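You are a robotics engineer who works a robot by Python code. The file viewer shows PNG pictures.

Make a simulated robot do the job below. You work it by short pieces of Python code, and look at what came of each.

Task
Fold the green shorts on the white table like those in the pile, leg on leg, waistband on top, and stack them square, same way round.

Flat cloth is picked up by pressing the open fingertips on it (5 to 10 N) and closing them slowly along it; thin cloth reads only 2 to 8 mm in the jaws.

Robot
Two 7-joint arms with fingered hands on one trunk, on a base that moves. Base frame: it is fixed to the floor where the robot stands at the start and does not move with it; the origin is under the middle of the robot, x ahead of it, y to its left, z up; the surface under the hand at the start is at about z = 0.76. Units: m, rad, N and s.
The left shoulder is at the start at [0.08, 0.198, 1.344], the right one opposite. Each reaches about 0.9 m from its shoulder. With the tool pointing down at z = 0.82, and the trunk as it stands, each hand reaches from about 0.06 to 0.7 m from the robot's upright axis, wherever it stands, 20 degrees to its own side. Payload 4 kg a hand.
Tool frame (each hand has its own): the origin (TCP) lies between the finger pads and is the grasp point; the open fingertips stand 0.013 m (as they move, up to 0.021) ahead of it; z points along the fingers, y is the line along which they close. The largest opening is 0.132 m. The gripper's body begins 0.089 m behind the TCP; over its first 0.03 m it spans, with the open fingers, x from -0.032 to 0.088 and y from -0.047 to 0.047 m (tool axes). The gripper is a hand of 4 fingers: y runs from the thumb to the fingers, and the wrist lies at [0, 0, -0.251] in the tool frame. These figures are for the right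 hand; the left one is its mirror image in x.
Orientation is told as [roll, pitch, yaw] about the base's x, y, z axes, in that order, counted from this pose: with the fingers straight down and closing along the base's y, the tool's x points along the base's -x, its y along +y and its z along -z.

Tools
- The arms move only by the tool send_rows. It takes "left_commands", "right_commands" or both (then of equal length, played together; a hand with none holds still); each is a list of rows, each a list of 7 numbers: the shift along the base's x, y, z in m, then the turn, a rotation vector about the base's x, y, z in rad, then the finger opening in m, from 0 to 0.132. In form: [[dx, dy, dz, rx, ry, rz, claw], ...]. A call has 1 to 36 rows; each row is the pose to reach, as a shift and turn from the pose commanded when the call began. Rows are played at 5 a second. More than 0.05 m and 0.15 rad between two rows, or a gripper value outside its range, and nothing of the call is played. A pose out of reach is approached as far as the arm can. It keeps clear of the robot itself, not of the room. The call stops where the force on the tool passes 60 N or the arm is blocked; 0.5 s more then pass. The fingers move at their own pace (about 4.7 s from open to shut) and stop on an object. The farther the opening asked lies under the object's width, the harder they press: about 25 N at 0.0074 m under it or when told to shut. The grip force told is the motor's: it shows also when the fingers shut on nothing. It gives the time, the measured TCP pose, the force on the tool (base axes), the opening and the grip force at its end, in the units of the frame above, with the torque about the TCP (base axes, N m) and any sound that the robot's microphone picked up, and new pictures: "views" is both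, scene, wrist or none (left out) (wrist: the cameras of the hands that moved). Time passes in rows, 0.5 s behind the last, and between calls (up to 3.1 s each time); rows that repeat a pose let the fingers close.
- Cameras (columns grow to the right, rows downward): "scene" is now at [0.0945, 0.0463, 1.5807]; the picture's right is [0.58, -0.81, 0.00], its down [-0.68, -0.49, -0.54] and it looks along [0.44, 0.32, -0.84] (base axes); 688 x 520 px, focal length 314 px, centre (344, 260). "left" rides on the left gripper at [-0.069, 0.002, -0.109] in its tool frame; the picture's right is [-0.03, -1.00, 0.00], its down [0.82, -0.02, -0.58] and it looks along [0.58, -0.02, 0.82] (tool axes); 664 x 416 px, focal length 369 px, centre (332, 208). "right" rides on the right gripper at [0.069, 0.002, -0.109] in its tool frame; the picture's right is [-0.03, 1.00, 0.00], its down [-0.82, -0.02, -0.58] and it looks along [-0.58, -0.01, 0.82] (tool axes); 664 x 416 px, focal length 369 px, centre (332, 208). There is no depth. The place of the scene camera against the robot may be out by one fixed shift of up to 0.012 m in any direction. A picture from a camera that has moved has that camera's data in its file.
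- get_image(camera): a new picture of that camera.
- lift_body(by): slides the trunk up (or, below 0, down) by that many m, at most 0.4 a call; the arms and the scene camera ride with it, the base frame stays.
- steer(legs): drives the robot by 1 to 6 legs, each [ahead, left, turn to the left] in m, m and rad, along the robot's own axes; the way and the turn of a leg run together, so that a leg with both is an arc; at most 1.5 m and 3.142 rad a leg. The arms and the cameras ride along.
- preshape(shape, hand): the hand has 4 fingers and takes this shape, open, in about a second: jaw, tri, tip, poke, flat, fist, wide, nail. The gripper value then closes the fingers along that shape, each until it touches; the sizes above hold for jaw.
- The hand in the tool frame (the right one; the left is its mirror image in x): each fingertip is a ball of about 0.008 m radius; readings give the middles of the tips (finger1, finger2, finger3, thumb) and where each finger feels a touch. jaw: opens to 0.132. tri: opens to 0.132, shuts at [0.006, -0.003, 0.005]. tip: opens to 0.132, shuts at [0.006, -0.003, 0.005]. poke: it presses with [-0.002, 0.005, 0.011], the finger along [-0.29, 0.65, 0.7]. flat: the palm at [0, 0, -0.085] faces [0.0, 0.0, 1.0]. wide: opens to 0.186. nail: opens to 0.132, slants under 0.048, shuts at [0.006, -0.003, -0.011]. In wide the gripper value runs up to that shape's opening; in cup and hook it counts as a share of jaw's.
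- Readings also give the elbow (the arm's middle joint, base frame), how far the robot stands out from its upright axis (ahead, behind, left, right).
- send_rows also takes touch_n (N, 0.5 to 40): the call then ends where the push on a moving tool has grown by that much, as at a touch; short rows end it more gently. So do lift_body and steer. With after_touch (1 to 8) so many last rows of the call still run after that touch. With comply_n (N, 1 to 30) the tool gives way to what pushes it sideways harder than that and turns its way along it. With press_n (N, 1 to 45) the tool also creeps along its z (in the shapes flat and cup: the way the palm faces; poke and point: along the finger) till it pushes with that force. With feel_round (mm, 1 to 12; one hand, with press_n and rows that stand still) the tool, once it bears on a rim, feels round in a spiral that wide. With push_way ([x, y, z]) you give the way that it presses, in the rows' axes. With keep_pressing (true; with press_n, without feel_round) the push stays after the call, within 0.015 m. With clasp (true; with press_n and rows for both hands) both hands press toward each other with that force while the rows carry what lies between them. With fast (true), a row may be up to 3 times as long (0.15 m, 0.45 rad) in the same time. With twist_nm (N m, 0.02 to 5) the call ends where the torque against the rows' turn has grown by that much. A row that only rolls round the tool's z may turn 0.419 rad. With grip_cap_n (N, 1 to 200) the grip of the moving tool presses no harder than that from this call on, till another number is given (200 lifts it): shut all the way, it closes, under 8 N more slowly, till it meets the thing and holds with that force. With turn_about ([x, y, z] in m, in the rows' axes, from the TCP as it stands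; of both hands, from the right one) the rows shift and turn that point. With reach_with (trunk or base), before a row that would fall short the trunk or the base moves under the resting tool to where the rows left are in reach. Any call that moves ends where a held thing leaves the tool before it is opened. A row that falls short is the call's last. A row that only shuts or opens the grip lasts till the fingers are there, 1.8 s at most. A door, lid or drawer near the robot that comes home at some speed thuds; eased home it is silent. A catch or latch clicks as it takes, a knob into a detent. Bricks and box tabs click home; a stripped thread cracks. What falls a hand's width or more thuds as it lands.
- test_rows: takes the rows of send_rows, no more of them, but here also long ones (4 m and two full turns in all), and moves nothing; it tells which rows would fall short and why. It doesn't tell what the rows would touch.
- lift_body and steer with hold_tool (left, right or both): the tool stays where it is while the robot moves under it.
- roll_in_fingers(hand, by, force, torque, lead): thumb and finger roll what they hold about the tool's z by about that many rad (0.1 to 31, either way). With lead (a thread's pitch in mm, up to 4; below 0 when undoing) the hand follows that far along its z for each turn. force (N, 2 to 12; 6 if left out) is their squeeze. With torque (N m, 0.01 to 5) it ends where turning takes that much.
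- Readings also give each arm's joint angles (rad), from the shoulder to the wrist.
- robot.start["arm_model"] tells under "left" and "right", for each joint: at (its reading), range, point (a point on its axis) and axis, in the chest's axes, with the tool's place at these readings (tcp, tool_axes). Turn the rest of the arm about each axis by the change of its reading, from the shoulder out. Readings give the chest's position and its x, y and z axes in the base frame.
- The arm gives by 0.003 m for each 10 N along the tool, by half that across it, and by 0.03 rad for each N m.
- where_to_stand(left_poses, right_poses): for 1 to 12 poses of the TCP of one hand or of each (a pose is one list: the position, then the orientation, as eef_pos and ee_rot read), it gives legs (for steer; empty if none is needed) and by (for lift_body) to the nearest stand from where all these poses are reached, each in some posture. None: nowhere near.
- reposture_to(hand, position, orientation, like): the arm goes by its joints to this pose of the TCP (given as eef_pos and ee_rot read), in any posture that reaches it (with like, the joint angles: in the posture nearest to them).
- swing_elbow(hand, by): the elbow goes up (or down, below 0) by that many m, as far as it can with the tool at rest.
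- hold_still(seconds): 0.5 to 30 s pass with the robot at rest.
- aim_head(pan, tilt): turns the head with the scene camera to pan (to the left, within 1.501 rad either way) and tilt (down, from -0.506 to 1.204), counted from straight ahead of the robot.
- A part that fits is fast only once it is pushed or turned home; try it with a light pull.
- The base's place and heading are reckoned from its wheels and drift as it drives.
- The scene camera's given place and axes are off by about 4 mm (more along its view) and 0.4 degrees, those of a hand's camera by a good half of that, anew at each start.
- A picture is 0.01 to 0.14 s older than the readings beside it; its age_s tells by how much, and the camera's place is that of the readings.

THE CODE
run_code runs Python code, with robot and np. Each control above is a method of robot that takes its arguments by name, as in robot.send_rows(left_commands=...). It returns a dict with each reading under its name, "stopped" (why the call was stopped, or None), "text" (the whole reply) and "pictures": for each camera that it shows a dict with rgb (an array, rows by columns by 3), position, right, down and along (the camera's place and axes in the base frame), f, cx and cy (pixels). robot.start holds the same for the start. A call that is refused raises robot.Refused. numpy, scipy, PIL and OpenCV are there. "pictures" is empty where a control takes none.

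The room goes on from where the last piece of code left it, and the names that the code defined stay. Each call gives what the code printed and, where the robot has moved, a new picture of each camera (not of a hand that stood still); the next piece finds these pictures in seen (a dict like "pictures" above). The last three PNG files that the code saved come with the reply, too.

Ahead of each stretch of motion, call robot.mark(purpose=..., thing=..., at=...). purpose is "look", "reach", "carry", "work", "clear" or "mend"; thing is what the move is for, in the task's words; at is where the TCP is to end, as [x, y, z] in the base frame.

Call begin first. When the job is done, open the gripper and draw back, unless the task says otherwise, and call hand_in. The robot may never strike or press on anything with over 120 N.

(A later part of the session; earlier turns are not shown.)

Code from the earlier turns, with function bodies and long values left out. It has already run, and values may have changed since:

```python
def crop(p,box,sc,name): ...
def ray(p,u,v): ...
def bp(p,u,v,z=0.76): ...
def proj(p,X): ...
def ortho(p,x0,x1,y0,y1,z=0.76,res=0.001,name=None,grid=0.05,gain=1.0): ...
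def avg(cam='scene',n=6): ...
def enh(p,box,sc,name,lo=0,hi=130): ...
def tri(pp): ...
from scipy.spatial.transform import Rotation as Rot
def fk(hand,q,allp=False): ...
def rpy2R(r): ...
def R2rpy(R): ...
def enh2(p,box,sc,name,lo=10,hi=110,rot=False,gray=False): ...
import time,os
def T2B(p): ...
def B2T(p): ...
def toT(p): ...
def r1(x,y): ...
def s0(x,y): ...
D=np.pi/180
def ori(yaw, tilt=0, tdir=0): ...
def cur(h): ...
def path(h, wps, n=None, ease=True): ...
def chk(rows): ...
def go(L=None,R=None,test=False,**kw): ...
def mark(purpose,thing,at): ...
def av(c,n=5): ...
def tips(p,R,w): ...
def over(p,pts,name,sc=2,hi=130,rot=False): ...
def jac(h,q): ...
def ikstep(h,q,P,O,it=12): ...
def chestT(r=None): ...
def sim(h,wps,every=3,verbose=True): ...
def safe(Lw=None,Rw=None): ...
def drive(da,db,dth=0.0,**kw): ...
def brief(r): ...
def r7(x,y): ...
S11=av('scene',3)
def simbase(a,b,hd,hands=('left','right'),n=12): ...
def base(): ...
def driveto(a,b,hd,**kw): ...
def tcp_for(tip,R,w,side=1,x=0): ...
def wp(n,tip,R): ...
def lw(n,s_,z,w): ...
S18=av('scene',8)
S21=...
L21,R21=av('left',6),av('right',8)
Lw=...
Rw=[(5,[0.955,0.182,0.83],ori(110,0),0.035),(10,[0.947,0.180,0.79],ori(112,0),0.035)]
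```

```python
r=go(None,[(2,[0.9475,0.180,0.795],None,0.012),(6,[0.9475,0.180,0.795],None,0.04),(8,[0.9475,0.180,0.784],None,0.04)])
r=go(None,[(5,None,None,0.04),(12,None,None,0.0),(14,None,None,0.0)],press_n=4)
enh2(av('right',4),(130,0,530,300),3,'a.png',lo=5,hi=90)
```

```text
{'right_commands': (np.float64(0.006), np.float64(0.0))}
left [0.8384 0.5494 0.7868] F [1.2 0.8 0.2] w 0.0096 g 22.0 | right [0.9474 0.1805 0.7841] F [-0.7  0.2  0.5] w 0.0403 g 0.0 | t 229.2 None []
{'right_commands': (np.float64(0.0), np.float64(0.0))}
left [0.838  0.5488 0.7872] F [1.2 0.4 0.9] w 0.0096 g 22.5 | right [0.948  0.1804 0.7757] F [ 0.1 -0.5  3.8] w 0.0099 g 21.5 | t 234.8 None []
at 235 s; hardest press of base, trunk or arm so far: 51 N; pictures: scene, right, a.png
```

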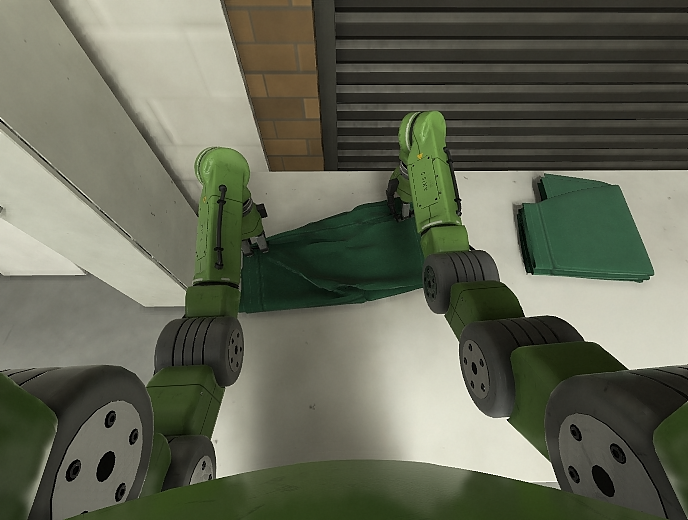

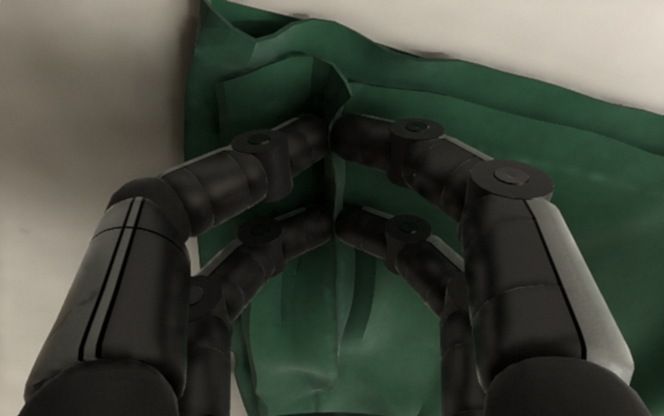

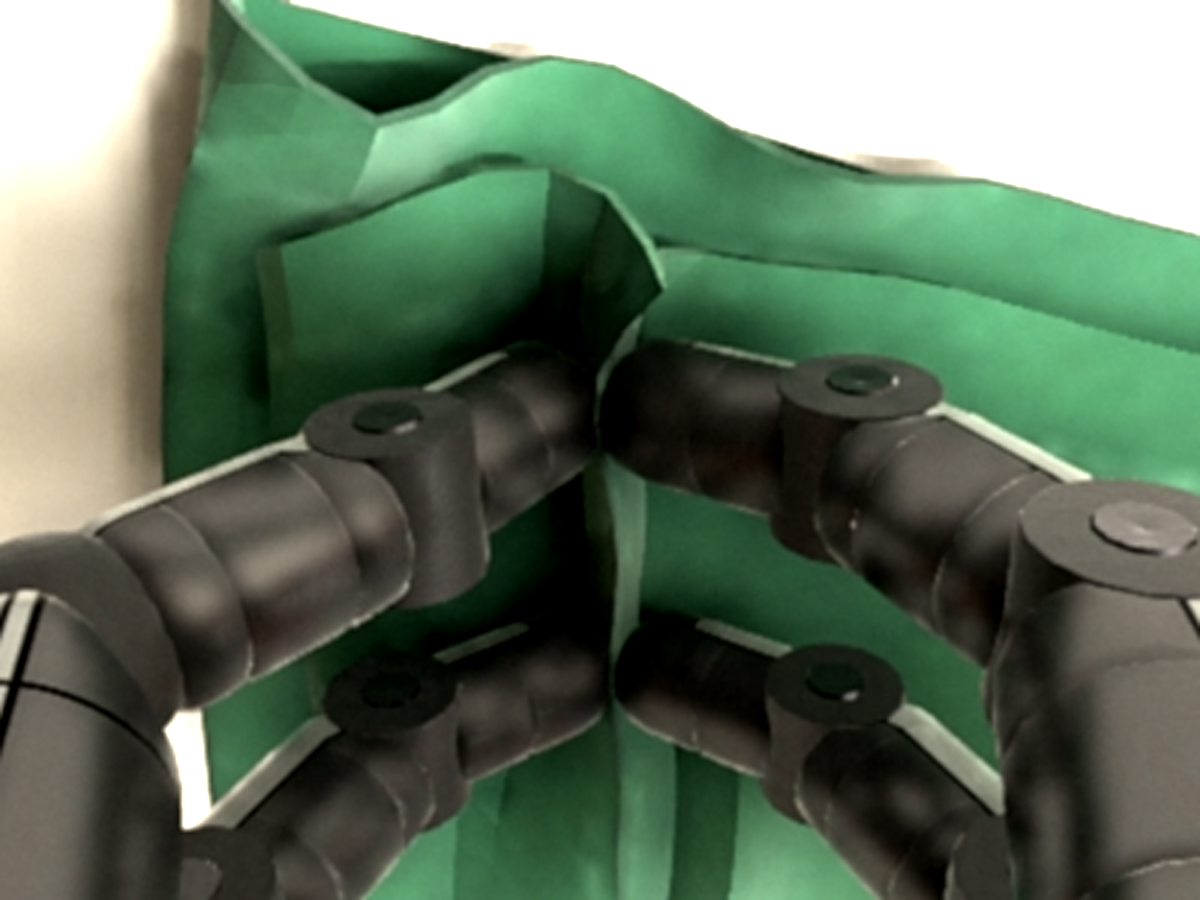

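```python
Lw=[(3,[0.828,0.545,0.825],None,None),(10,[0.765,0.53,0.895],ori(-257,8,-90),None)]
Rw=[(3,[0.955,0.178,0.84],ori(110,0),None),(10,[0.86,0.166,0.98],ori(103,14,-45),None)]
if safe(Lw,Rw):
    mark('mend','upper leg of the green shorts, lay it again',Rw[-1][1])
    r=go(Lw,Rw)
    for a_ in (0.14,0.18,0.21):simbase(a_,0.33,0)
```

```text
left column clearance 0.021 ik err 0.0000 lowest elbow 1.00 end q [ 0.11 -0.62  1.62  1.04  1.38 -2.78 -1.73]
right column clearance 0.090 ik err 0.0000 lowest elbow 1.01 end q [-0.19 -0.18  1.53  0.84  1.66  2.82 -1.42]
arm to arm 0.367
{'left_commands': (np.float64(0.017), np.float64(0.033)), 'right_commands': (np.float64(0.03), np.float64(0.051))}
left [0.7659 0.5304 0.8948] F [3.  2.1 1.4] w 0.0096 g 21.8 | right [0.8593 0.166  0.9777] F [ 0.1 -0.6 -0.3] w 0.0094 g 21.9 | t 237.4 None []
left [ 0.07  0.49  0.78  0.64  1.12 -2.48 -1.97] clear 0.023 err 0.0000
right [-0.13  0.95  0.38  0.63  2.12  2.28 -0.99] clear 0.090 err 0.0000
left [ 0.08  0.26  1.    0.7   1.21 -2.59 -1.88] clear 0.023 err 0.0000
right [-0.14  0.69  0.65  0.72  1.97  2.47 -1.14] clear 0.090 err 0.0000
left [ 0.08  0.09  1.15  0.74  1.26 -2.65 -1.82] clear 0.023 err 0.0000
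right [-0.15  0.52  0.84  0.75  1.88  2.58 -1.23] clear 0.090 err 0.0000
at 238 s; hardest press of base, trunk or arm so far: 51 N; pictures: scene, right, left
```

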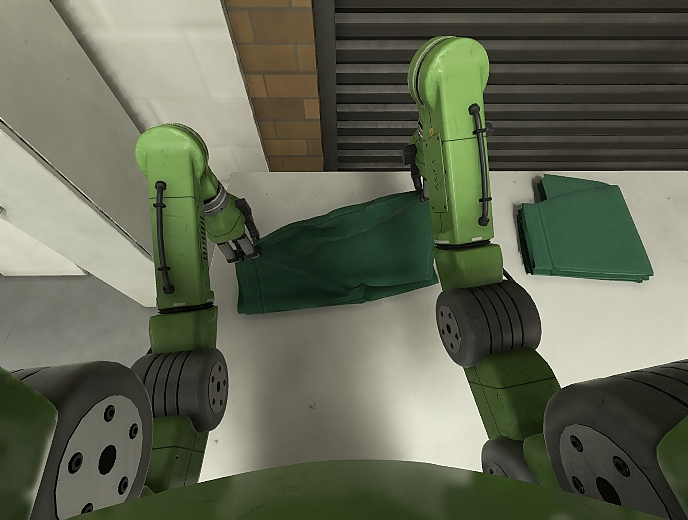

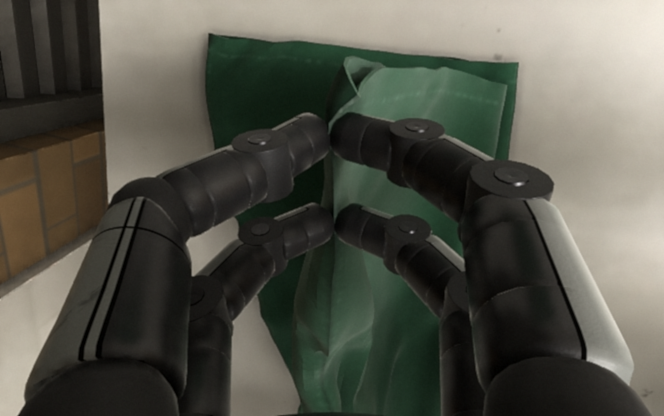

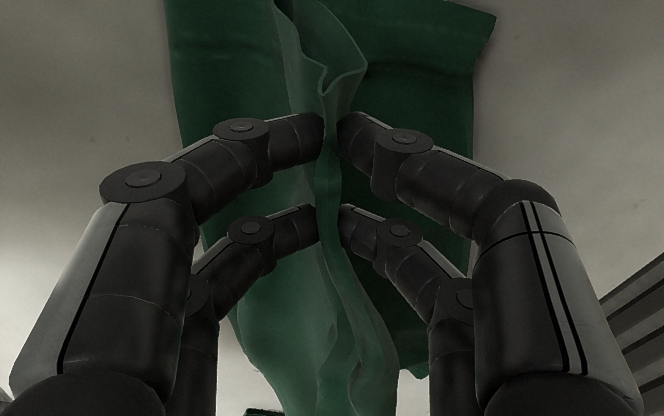

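```python
r=driveto(0.14,0.33,0,hold_tool='both')
Lw=[(5,[0.70,0.522,0.935],ori(-261,12,-70),None),(11,[0.632,0.516,0.945],ori(-264,14,-60),None)]
Rw=[(5,[0.77,0.156,1.035],ori(99,20,-35),None),(11,[0.668,0.148,1.052],ori(96,22,-40),None)]
if safe(Lw,Rw):
    mark('mend','upper leg of the green shorts, lay it again',Rw[-1][1])
    r=go(Lw,Rw)
    S22=av('scene',5);enh2(S22,(220,130,460,290),5,'a.png',lo=15,hi=110)
```

```text
left [0.7688 0.5324 0.8941] F [2.  0.5 0.3] w 0.0096 g 21.3 | right [0.864  0.1685 0.977 ] F [-0.4 -0.  -0.2] w 0.0094 g 22.0 | t 242.4 None []
[0.142 0.331 0.344]
left column clearance 0.051 ik err 0.0000 lowest elbow 1.06 end q [ 0.11 -0.42  1.58  0.97  1.44 -2.74 -1.84]
right column clearance 0.097 ik err 0.0330 lowest elbow 1.08 end q [-0.19 -0.13  1.51  0.95  1.56  2.81 -1.36]
arm to arm 0.368
at 243 s; hardest press of base, trunk or arm so far: 51 N; pictures: scene, right
```

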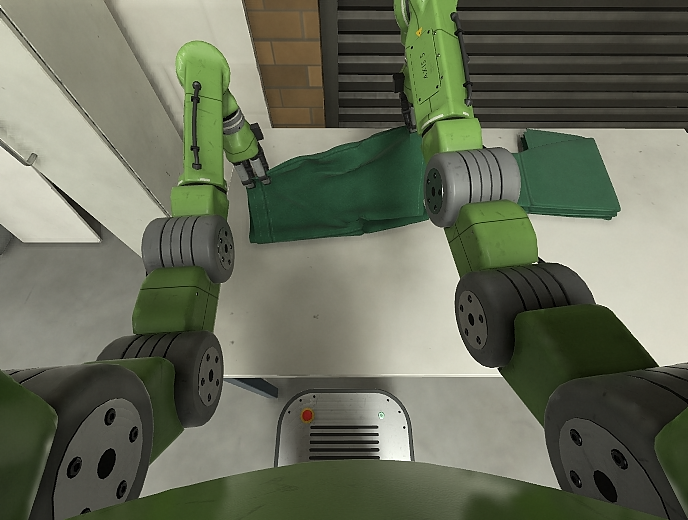

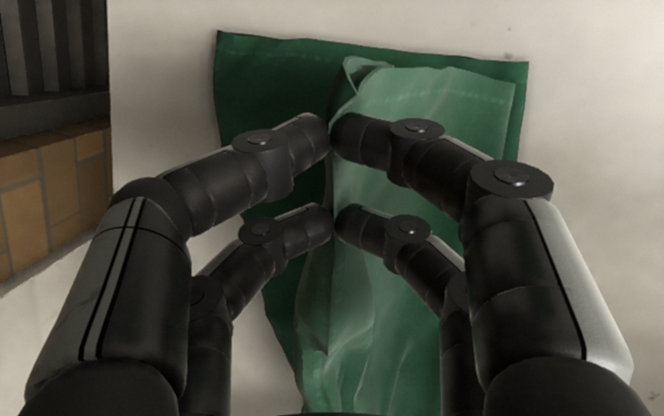

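```python
Rw=[(5,[0.77,0.156,1.035],ori(99,24,-20),None),(11,[0.668,0.148,1.052],ori(96,27,-20),None)]
if safe(Lw,Rw):
    mark('mend','upper leg of the green shorts, lay it again',Rw[-1][1])
    r=go(Lw,Rw)
    S22=av('scene',5);enh2(S22,(220,130,460,290),5,'a.png',lo=15,hi=110)
```

```text
left column clearance 0.051 ik err 0.0000 lowest elbow 1.06 end q [ 0.11 -0.42  1.58  0.97  1.44 -2.74 -1.84]
right column clearance 0.069 ik err 0.0000 lowest elbow 1.06 end q [-0.16 -0.3   1.54  1.24  1.67  2.78 -1.32]
arm to arm 0.369
{'left_commands': (np.float64(0.02), np.float64(0.029)), 'right_commands': (np.float64(0.027), np.float64(0.062))}
left [0.6317 0.5159 0.9455] F [ 1.4 -0.4  0.1] w 0.0096 g 22.0 | right [0.6669 0.1481 1.0527] F [-0.1 -0.5 -1.4] w 0.0091 g 22.2 | t 246.0 None []
at 248 s; hardest press of base, trunk or arm so far: 51 N; pictures: scene, right, left, a.png
```

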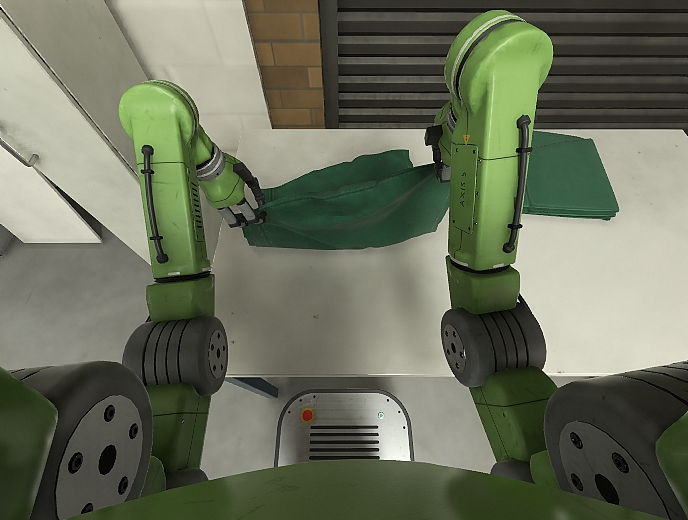

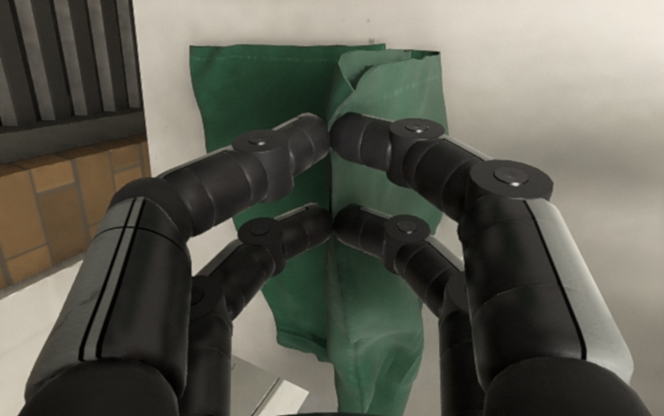

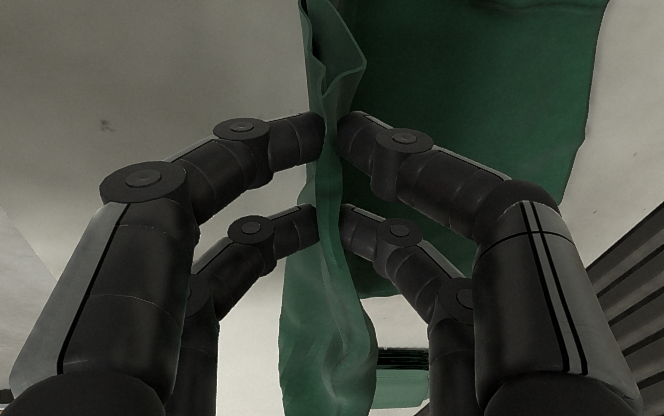

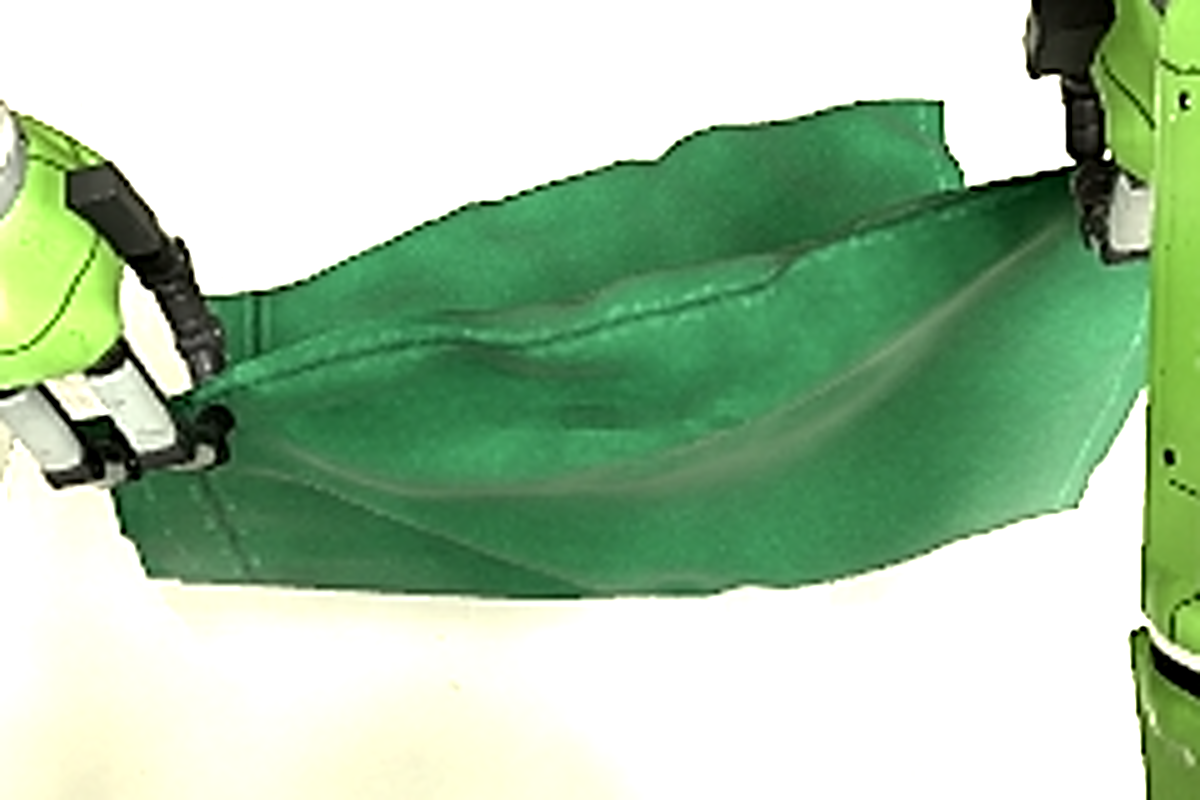

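```python
Lw=[(12,[0.755,0.526,0.85],ori(-257,5,-70),None)]
Rw=[(12,[0.85,0.164,0.895],ori(101,10,-30),None)]
if safe(Lw,Rw):
    mark('work','green shorts, fold leg on leg',[0.975,0.174,0.795])
    r=go(Lw,Rw)
    simbase(0.315,0.33,0)
    r=driveto(0.315,0.33,0,hold_tool='both')
    S22,L22,R22=av('scene',3),av('left',3),av('right',3)
    ortho(S22,0.6,1.08,0.05,0.62,z=0.775,res=0.0005,name='c.png',gain=2.3)
```

```text
left column clearance 0.058 ik err 0.0000 lowest elbow 1.04 end q [ 0.04  0.34  0.76  0.78  0.96 -2.35 -2.05]
right column clearance 0.076 ik err 0.0000 lowest elbow 1.05 end q [-0.09  0.78  0.37  0.7   2.31  2.12 -0.85]
arm to arm 0.367
{'left_commands': (np.float64(0.017), np.float64(0.022)), 'right_commands': (np.float64(0.027), np.float64(0.035))}
left [0.7548 0.5261 0.8504] F [-0.1  0.7  0.2] w 0.0096 g 22.0 | right [0.8499 0.1642 0.8946] F [-1.1  0.1  0.6] w 0.0091 g 22.1 | t 250.6 None []
left [ 0.06 -0.59  1.45  1.09  1.09 -2.52 -1.95] clear 0.026 err 0.0000
right [-0.13 -0.14  1.18  1.05  1.99  2.56 -1.15] clear 0.096 err 0.0000
left [0.7568 0.5254 0.8499] F [-0.6 -0.4  0.2] w 0.0096 g 22.1 | right [0.8512 0.1633 0.8947] F [0.4 0.9 0.1] w 0.0091 g 21.9 | t 255.2 None []
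[ 0.317  0.329 -0.401]
at 255 s; hardest press of base, trunk or arm so far: 51 N; pictures: scene, right, left, c.png
```

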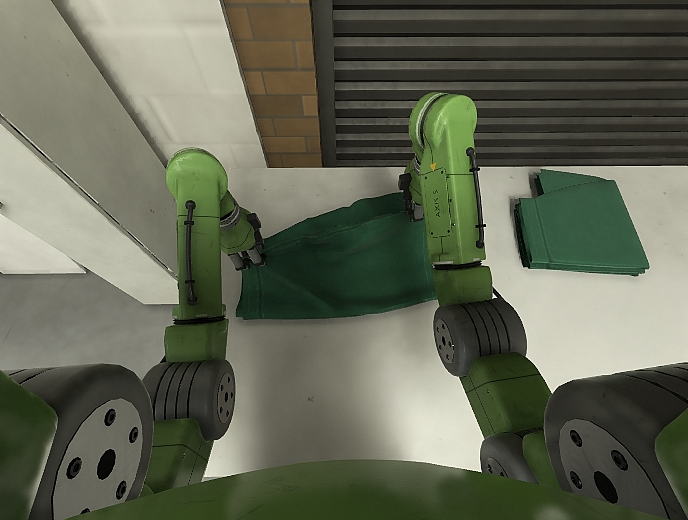

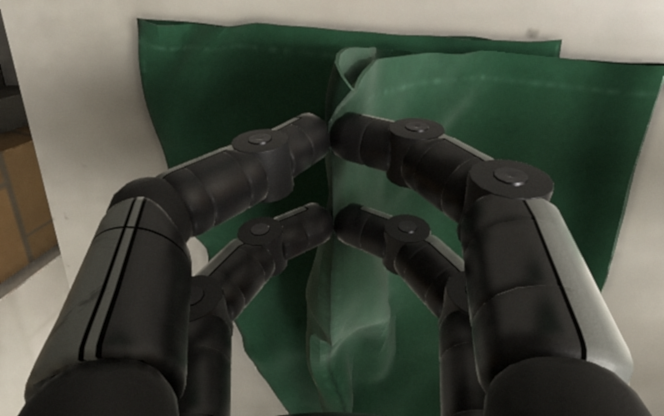

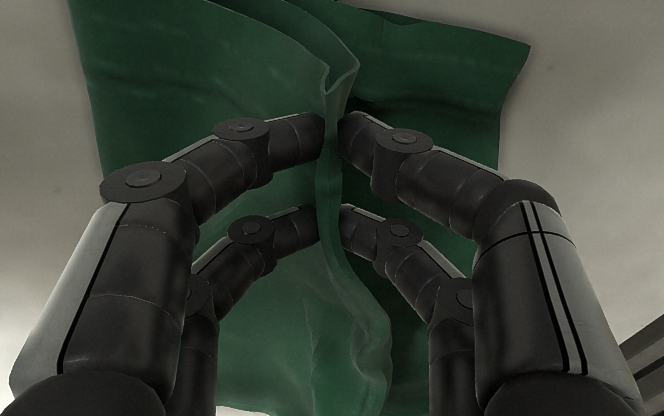

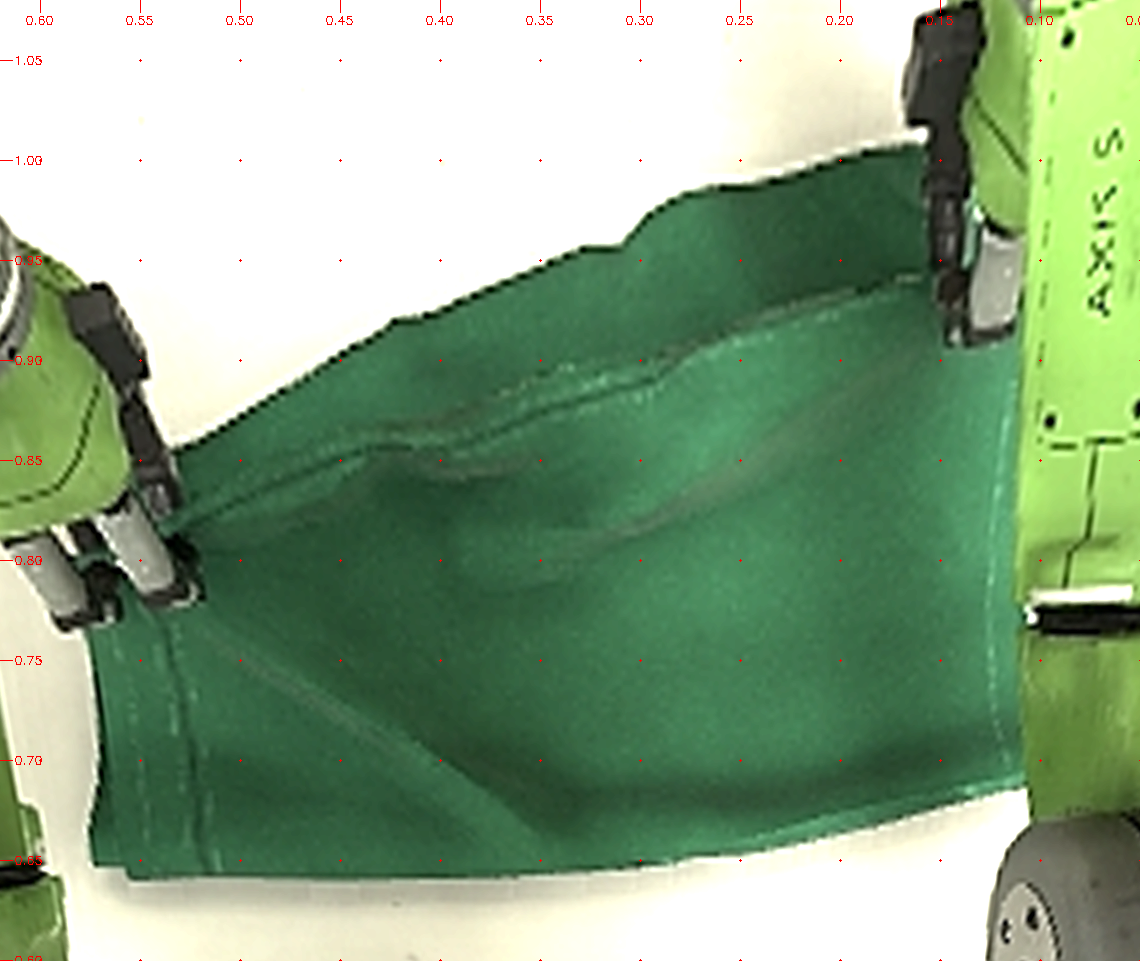

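```python
print([bp(L22,u,v,0.766).round(3) for u,v in [(530,46),(500,120)]],[bp(R22,u,v,0.766).round(3) for u,v in [(138,19),(561,41)]])
Lw=[(11,[0.828,0.535,0.797],ori(-252,16,190),None)]
Rw=[(11,[0.973,0.177,0.797],ori(106,4,195),None)]
if safe(Lw,Rw):
    r=go(Lw,Rw)
    S22=av('scene',3);ortho(S22,0.6,1.08,0.05,0.62,z=0.775,res=0.0005,name='c.png',gain=2.3)
```

```text
[array([0.845, 0.571, 0.766]), array([0.852, 0.532, 0.766])] [array([0.999, 0.14 , 0.766]), array([0.746, 0.107, 0.766])]
left column clearance 0.029 ik err 0.0000 lowest elbow 1.01 end q [ 0.05  0.12  1.06  0.5   1.07 -2.56 -1.83]
right column clearance 0.097 ik err 0.0000 lowest elbow 1.02 end q [-0.09  0.82  0.3   0.46  2.46  2.02 -0.87]
arm to arm 0.367
{'left_commands': (np.float64(0.011), np.float64(0.039)), 'right_commands': (np.float64(0.019), np.float64(0.031))}
left [0.828  0.5352 0.7967] F [0.9 0.6 2. ] w 0.0096 g 21.7 | right [0.9737 0.1772 0.7962] F [-0.4  0.3 -0.2] w 0.0091 g 21.8 | t 258.0 None []
at 258 s; hardest press of base, trunk or arm so far: 51 N; pictures: scene, right, left, c.png
```

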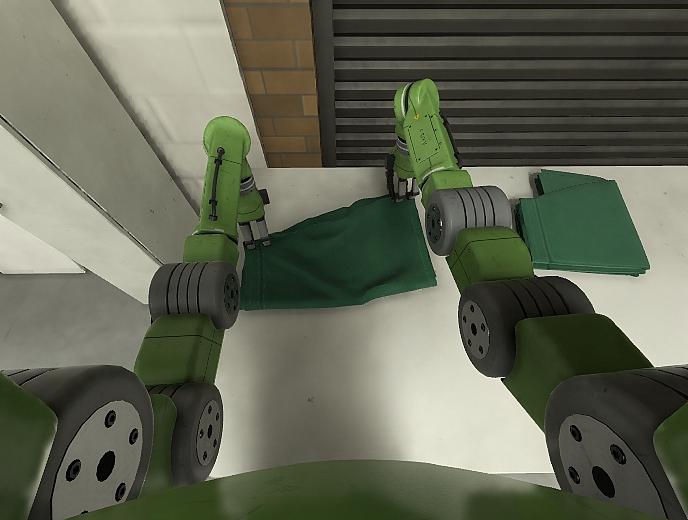

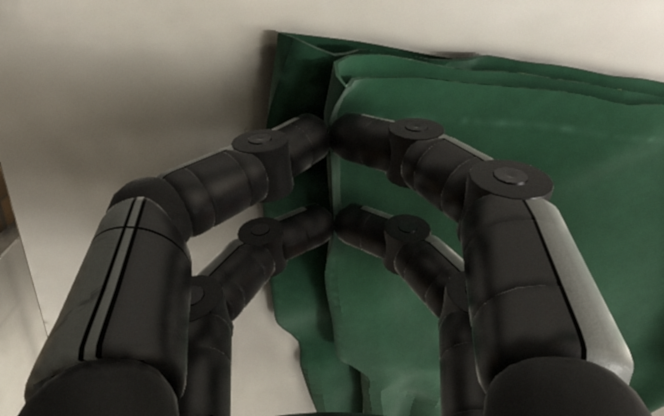

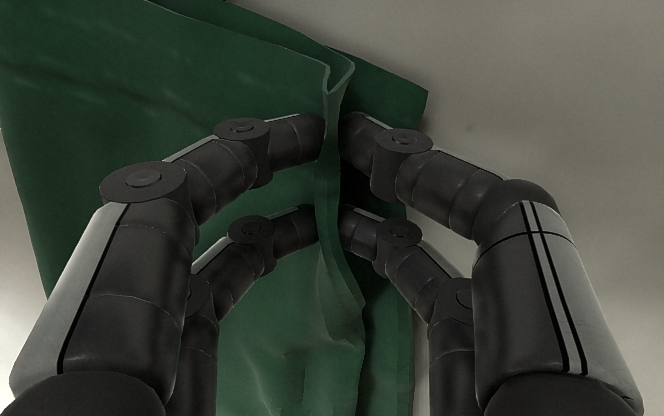

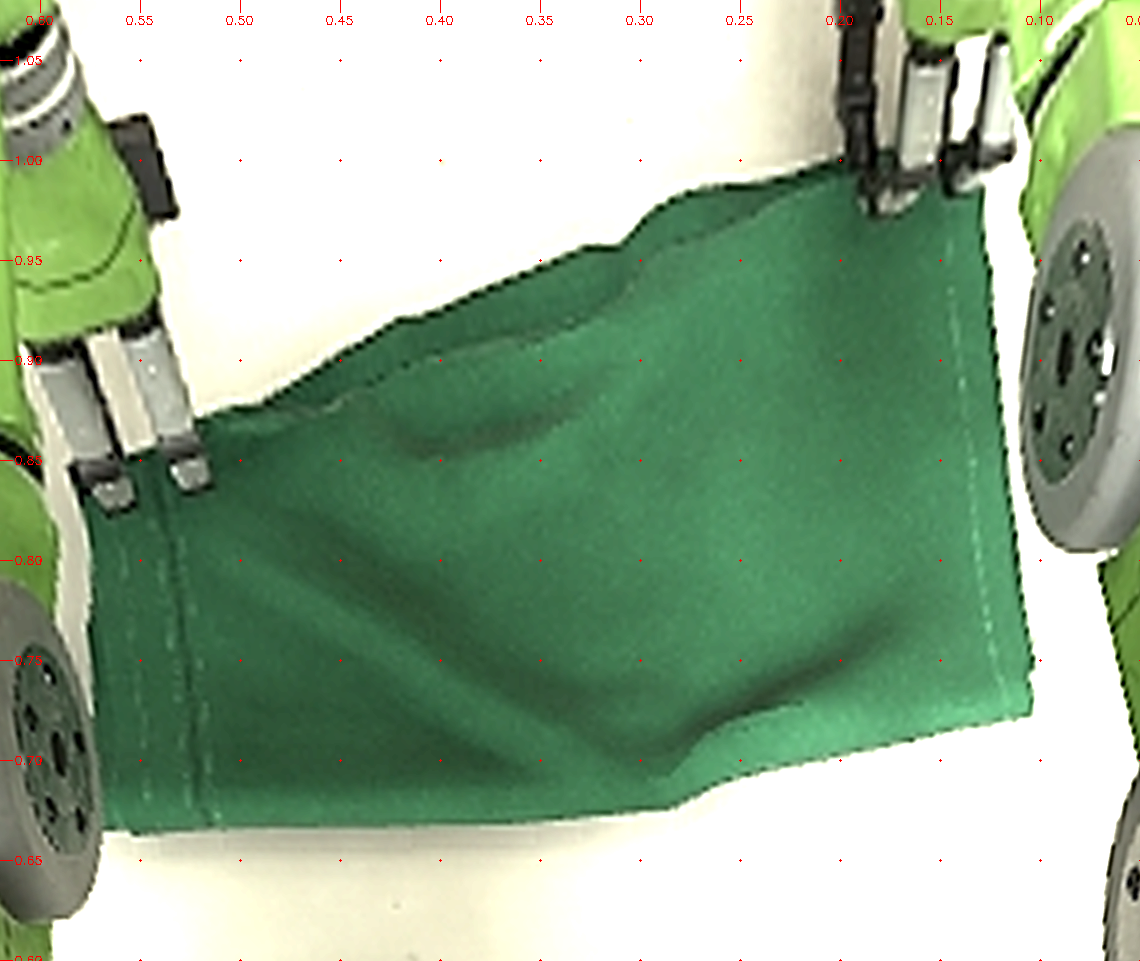

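```python
Lw=[(3,[0.833,0.536,0.792],None,None),(7,[0.836,0.537,0.791],ori(-252,6,190),0.03),(11,[0.862,0.544,0.790],ori(-252,2,190),0.03),(16,[0.865,0.55,0.86],ori(-255,0),0.035)]
Rw=[(3,[0.991,0.181,0.792],ori(107,2,195),None),(7,[0.994,0.182,0.791],ori(107,2,10),0.03),(11,[1.02,0.189,0.791],ori(107,7,10),0.03),(16,[1.015,0.195,0.86],ori(107,7,10),0.035)]
if safe(Lw,Rw):
    mark('clear','green shorts',Rw[-1][1])
    r=go(Lw,Rw)
    S23=av('scene',6);ortho(S23,0.6,1.08,0.05,0.62,z=0.775,res=0.0005,name='c.png',gain=2.3)
```

```text
left column clearance 0.111 ik err 0.0000 lowest elbow 1.01 end q [ 0.06 -0.02  1.18  0.77  1.   -2.51 -1.94]
right column clearance 0.232 ik err 0.0000 lowest elbow 1.07 end q [-0.11  0.74  0.42  0.62  2.47  2.04 -0.88]
arm to arm 0.370
{'left_commands': (np.float64(0.019), np.float64(0.054)), 'right_commands': (np.float64(0.019), np.float64(0.027))}
left [0.8647 0.5497 0.8599] F [-0.1  1.1 -1.5] w 0.0328 g 0.1 | right [1.0144 0.1951 0.8609] F [-0.1  0.   0.2] w 0.0338 g 0.0 | t 261.7 None []
at 262 s; hardest press of base, trunk or arm so far: 51 N; pictures: scene, right, left, c.png
```

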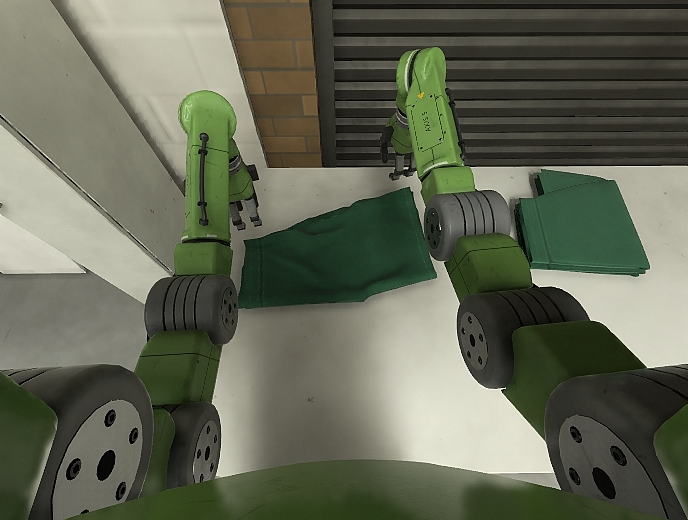

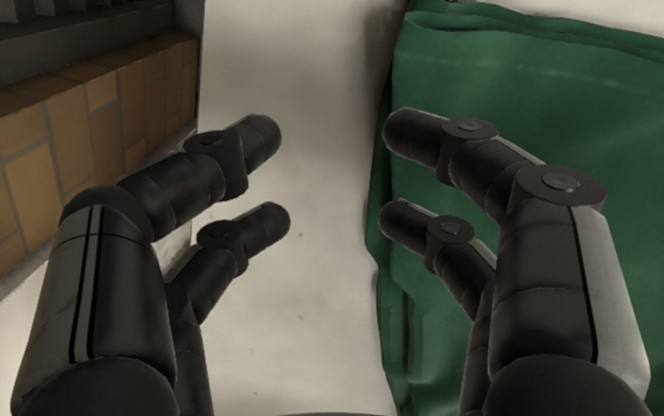

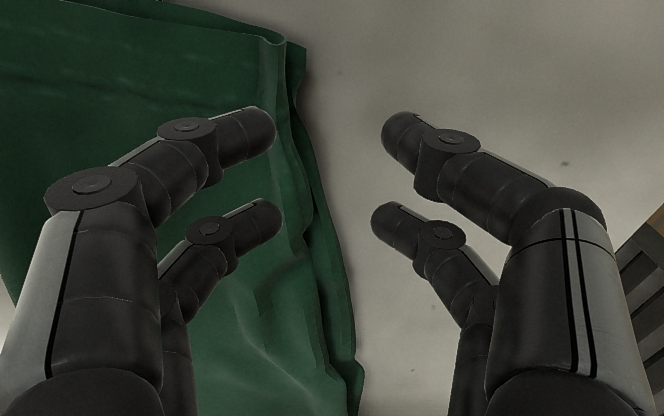

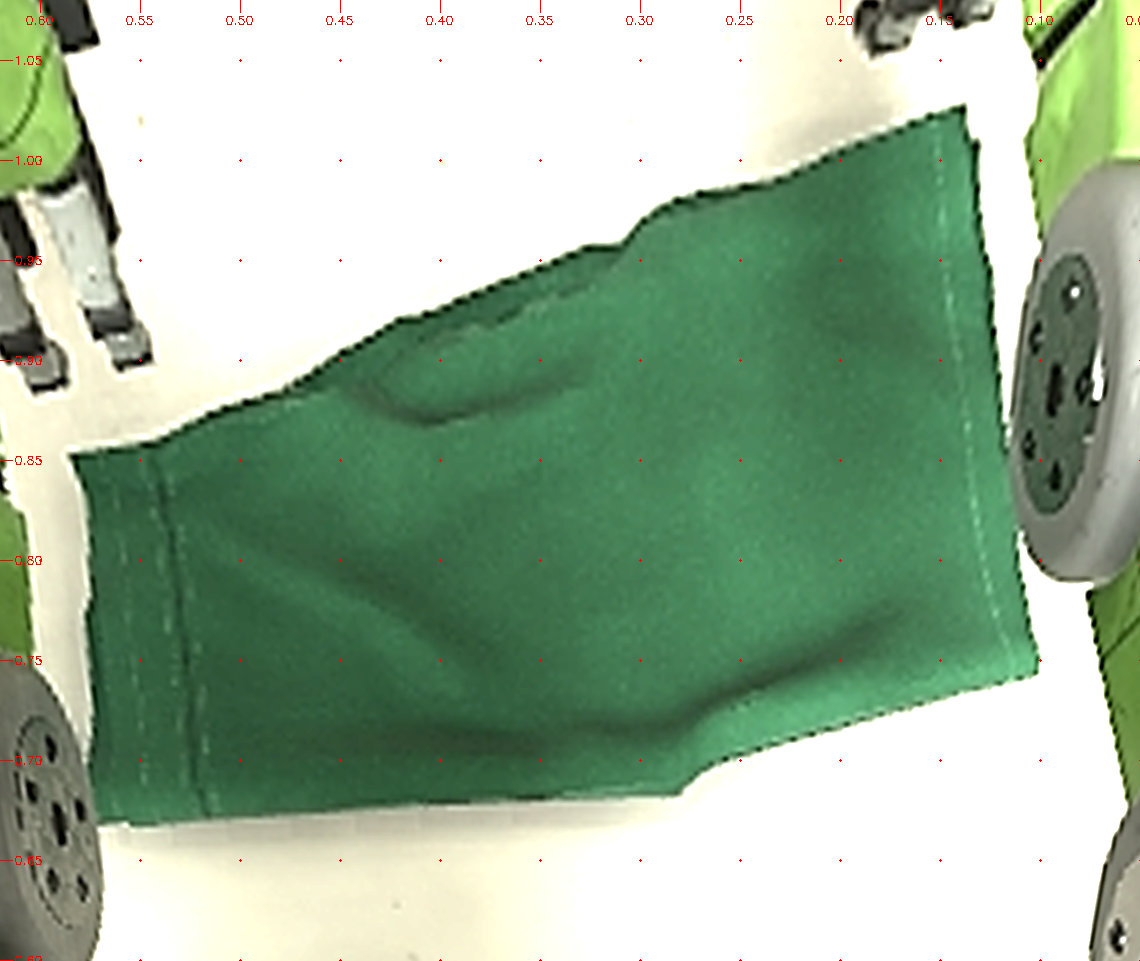

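```python
print('legs',[bp(S18,u,v,0).round(3) for u,v in [(276,373),(566,374)]],[bp(S11,u,v,0).round(3) for u,v in [(268,339)]])
print('base',[bp(S11,u,v,0.25).round(3) for u,v in [(344,384),(281,430),(407,430)]],S11['position'])
S23=av('scene',8)
ortho(S23,0.68,1.12,-0.5,-0.05,z=0.795,res=0.0005,name='a.png',gain=1.9)
ortho(S18,0.68,1.12,-0.5,-0.05,z=0.795,res=0.0005,name='b.png',gain=1.9)
```

```text
legs [array([0.369, 0.628, 0.   ]), array([ 0.382, -0.746,  0.   ])] [array([0.365, 0.624, 0.   ])]
base [array([0.13, 0.25, 0.25]), array([-0.026,  0.483,  0.25 ]), array([-0.03 ,  0.019,  0.25 ])] [0.00938152 0.25225098 1.5664    ]
at 262 s; hardest press of base, trunk or arm so far: 51 N; pictures: a.png, b.png
```

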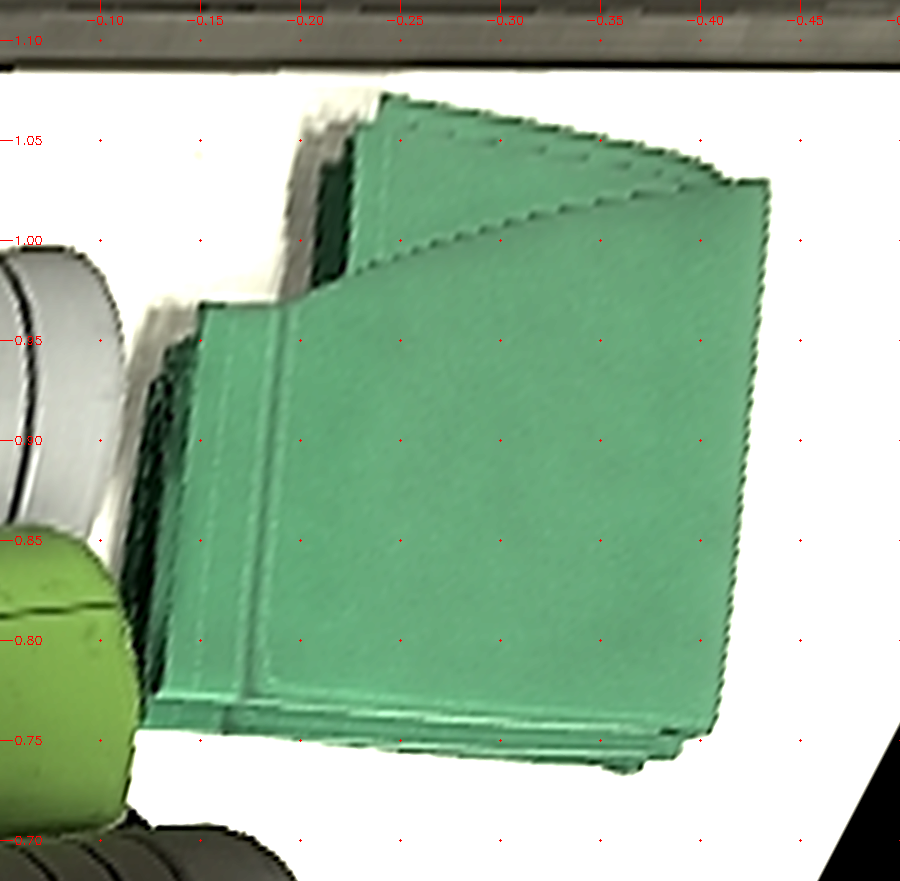

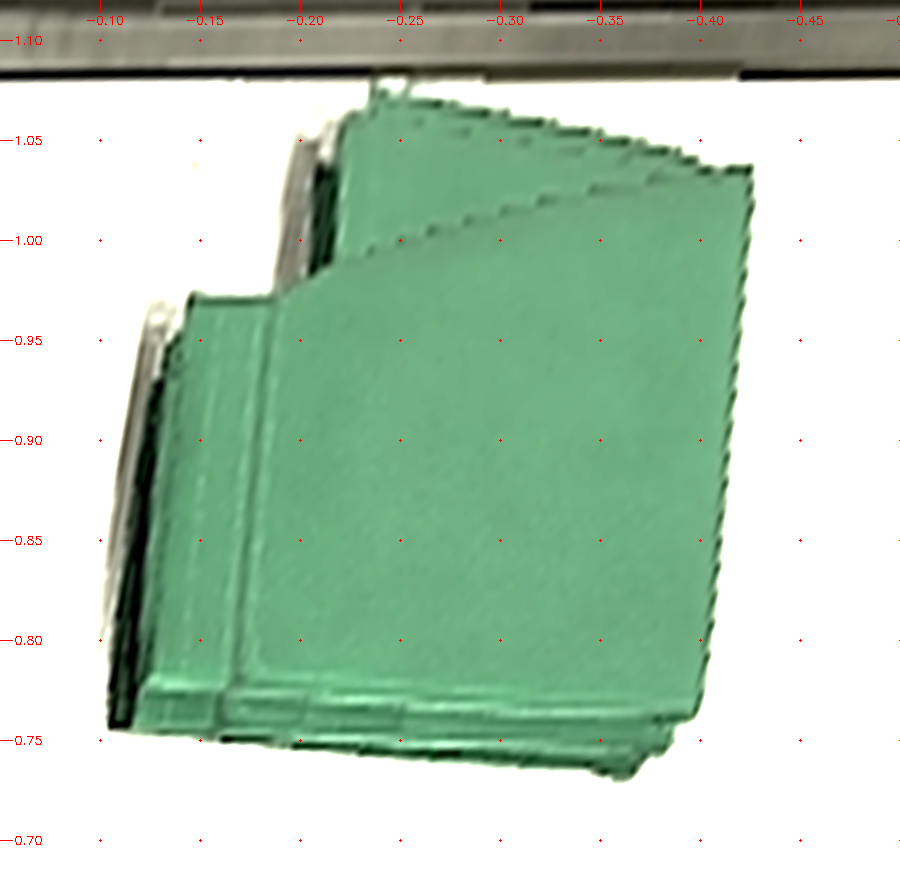

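```python
def base_ok(a,b,hd):
    c,s_=np.cos(hd*D),np.sin(hd*D);m=9
    for la,lb in [(0.37,0.627),(0.38,-0.746)]:
        x=(la-a)*c+(lb-b)*s_;y=-(la-a)*s_+(lb-b)*c
        dx=max(x-0.225,-0.29-x,0);dy=max(abs(y)-0.235,0);m=min(m,np.hypot(dx,dy)-0.03)
    col=0.335-max(a-0.10*c+0.135*abs(s_),a-0.26*c+0.135*abs(s_))
    return m,col
Q0={'left':[0.06,-0.02,1.18,0.77,1.0,-2.51,-0.5],'right':[-0.11,0.0,1.1,0.9,2.3,2.3,0.0]}
def reachq(h,P,O,q=None,n=6):
    q=np.array(q if q is not None else Q0[h],float);P0,O0=fk(h,q);rv=Rot.from_matrix(O@O0.T).as_rotvec()
    for s_ in np.linspace(0,1,n+1)[1:]: q,e,pt=ikstep(h,q,P0+(P-P0)*s_,Rot.from_rotvec(rv*s_).as_matrix()@O0,3)
    q,e,pt=ikstep(h,q,P,O,4);return q,e,pt
def evalst(a,b,hd,zc,poses):
    Rc=Rot.from_euler('z',hd*D).as_matrix();c=np.array([a,b,zc]);qs={'left':None,'right':None};dm=9;cl=9;em=0
    for ps in poses:
        S=[]
        for h,(P,O) in ps.items():
            Pc=Rc.T@(np.array(P)-c);Oc=Rc.T@O
            q,e,pt=reachq(h,Pc,Oc,qs[h],5 if qs[h] is None else 3);qs[h]=q;em=max(em,e)
            cl=min(cl,max(pt[2][0]+0.04,abs(pt[2][1])-0.24))
            k=[pt[2],pt[3],pt[4],pt[5],Pc-0.11*Oc[:,2]];S.append(np.concatenate([np.linspace(k[j],k[j+1],8) for j in range(4)]))
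        dm=min(dm,np.linalg.norm(S[0][:,None]-S[1][None],axis=2).min())
    return round(dm,3),round(cl,3),round(em,4),qs
t0=time.time()
pickA=[{'left':([0.70,0.335,0.776],ori(-86,5,0)),'right':([0.93,0.352,0.776],ori(108))}]
pickB=[{'right':([0.70,0.335,0.776],ori(94,5,0)),'left':([0.93,0.352,0.776],ori(-72))}]
for nm,ps,hs,bs in [('A',pickA,(20,35,50),(0.0,0.1,0.2)),('B',pickB,(-10,-25),(0.25,0.33))]:
    for hd in hs:
        for b in bs:
            for a in (0.24,0.31):
                m,col=base_ok(a,b,hd)
                if m<0.025 or col<0.03: continue
                for zc in (1.24,):
                    d,cl,e,qs=evalst(a,b,hd,zc,ps)
                    if e<0.003: print(nm,a,b,hd,zc,'arm',d,'col',cl,'base %.2f %.2f'%(m,col))
print(time.time()-t0)
```

```text
A 0.31 0.2 20 1.24 arm 0.124 col 0.043 base 0.12 0.07
A 0.24 0.2 35 1.24 arm 0.104 col 0.13 base 0.10 0.10
A 0.24 0.1 50 1.24 arm 0.125 col 0.165 base 0.23 0.06
A 0.24 0.2 50 1.24 arm 0.088 col 0.156 base 0.16 0.06
B 0.24 0.25 -10 1.24 arm 0.068 col 0.136 base 0.13 0.17
B 0.31 0.25 -10 1.24 arm 0.057 col 0.106 base 0.12 0.10
B 0.24 0.33 -10 1.24 arm 0.1 col 0.109 base 0.05 0.17
B 0.31 0.33 -10 1.24 arm 0.093 col 0.076 base 0.04 0.10
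B 0.24 0.25 -25 1.24 arm 0.043 col 0.154 base 0.13 0.13
B 0.31 0.25 -25 1.24 arm 0.04 col 0.111 base 0.10 0.06
B 0.24 0.33 -25 1.24 arm 0.077 col 0.138 base 0.06 0.13
B 0.31 0.33 -25 1.24 arm 0.081 col 0.106 base 0.03 0.06
0.25499844551086426
at 262 s; hardest press of base, trunk or arm so far: 51 N; pictures: none, as the robot has not moved
```

```python
def search(mk,As,Bs,Hs,Zs,var=[None],top=10):
    res=[]
    for v in var:
        ps=mk(v)
        for hd in Hs:
            for b in Bs:
                for a in As:
                    m,col=base_ok(a,b,hd)
                    if m<0.03 or col<0.04: continue
                    for zc in Zs:
                        d,cl,e,qs=evalst(a,b,hd,zc,ps)
                        if e<0.002 and cl>0.03: res.append((d,v,a,b,hd,zc,cl,round(m,2),round(col,2),round(qs['left'][3],2),round(qs['right'][3],2)))
    res.sort(key=lambda x:-x[0])
    for x in res[:top]:print([float(y) if isinstance(y,(float,np.floating)) else y for y in x])
    return res
t0=time.time()
mk=lambda v:[{'left':([0.70,0.335,0.776],ori(-86,v,0)),'right':([0.925,0.352,0.776],ori(108))}]
for v in (0,10): search(mk,(0.24,0.28,0.32,0.35),(0.04,0.08,0.12,0.16,0.2),(15,25,35,45),(1.14,1.19,1.24,1.29),[v],6);print()
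print(time.time()-t0)
```

```text
[0.141, 0, 0.32, 0.08, 25, 1.14, 0.05, 0.22, 0.05, 0.78, 0.29]
[0.141, 0, 0.32, 0.08, 25, 1.19, 0.046, 0.22, 0.05, 0.71, 0.27]
[0.141, 0, 0.32, 0.12, 25, 1.29, 0.061, 0.18, 0.05, 0.79, 0.26]
[0.14, 0, 0.28, 0.04, 35, 1.14, 0.12, 0.24, 0.06, 0.41, 0.23]
[0.136, 0, 0.28, 0.08, 35, 1.24, 0.116, 0.2, 0.06, 0.56, 0.25]
[0.133, 0, 0.32, 0.12, 25, 1.24, 0.052, 0.18, 0.05, 0.76, 0.36]

[0.172, 10, 0.32, 0.12, 25, 1.29, 0.04, 0.18, 0.05, 1.05, 0.26]
[0.17, 10, 0.28, 0.04, 35, 1.14, 0.086, 0.24, 0.06, 0.7, 0.23]
[0.166, 10, 0.28, 0.08, 35, 1.24, 0.087, 0.2, 0.06, 0.81, 0.25]
[0.161, 10, 0.32, 0.12, 25, 1.24, 0.031, 0.18, 0.05, 1.04, 0.36]
[0.159, 10, 0.28, 0.08, 35, 1.19, 0.083, 0.2, 0.06, 0.77, 0.3]
[0.158, 10, 0.28, 0.12, 35, 1.29, 0.093, 0.16, 0.06, 0.81, 0.29]

5.091695785522461
at 262 s; hardest press of base, trunk or arm so far: 51 N; pictures: none, as the robot has not moved
```

```python
import time
p=av('scene',4)
from PIL import Image
Image.fromarray(p['rgb'].astype(np.uint8)).resize((1376,1040),Image.LANCZOS).save('scene_now.png')
```

```text
at 262 s; hardest press of base, trunk or arm so far: 51 N; pictures: scene_now.png
```

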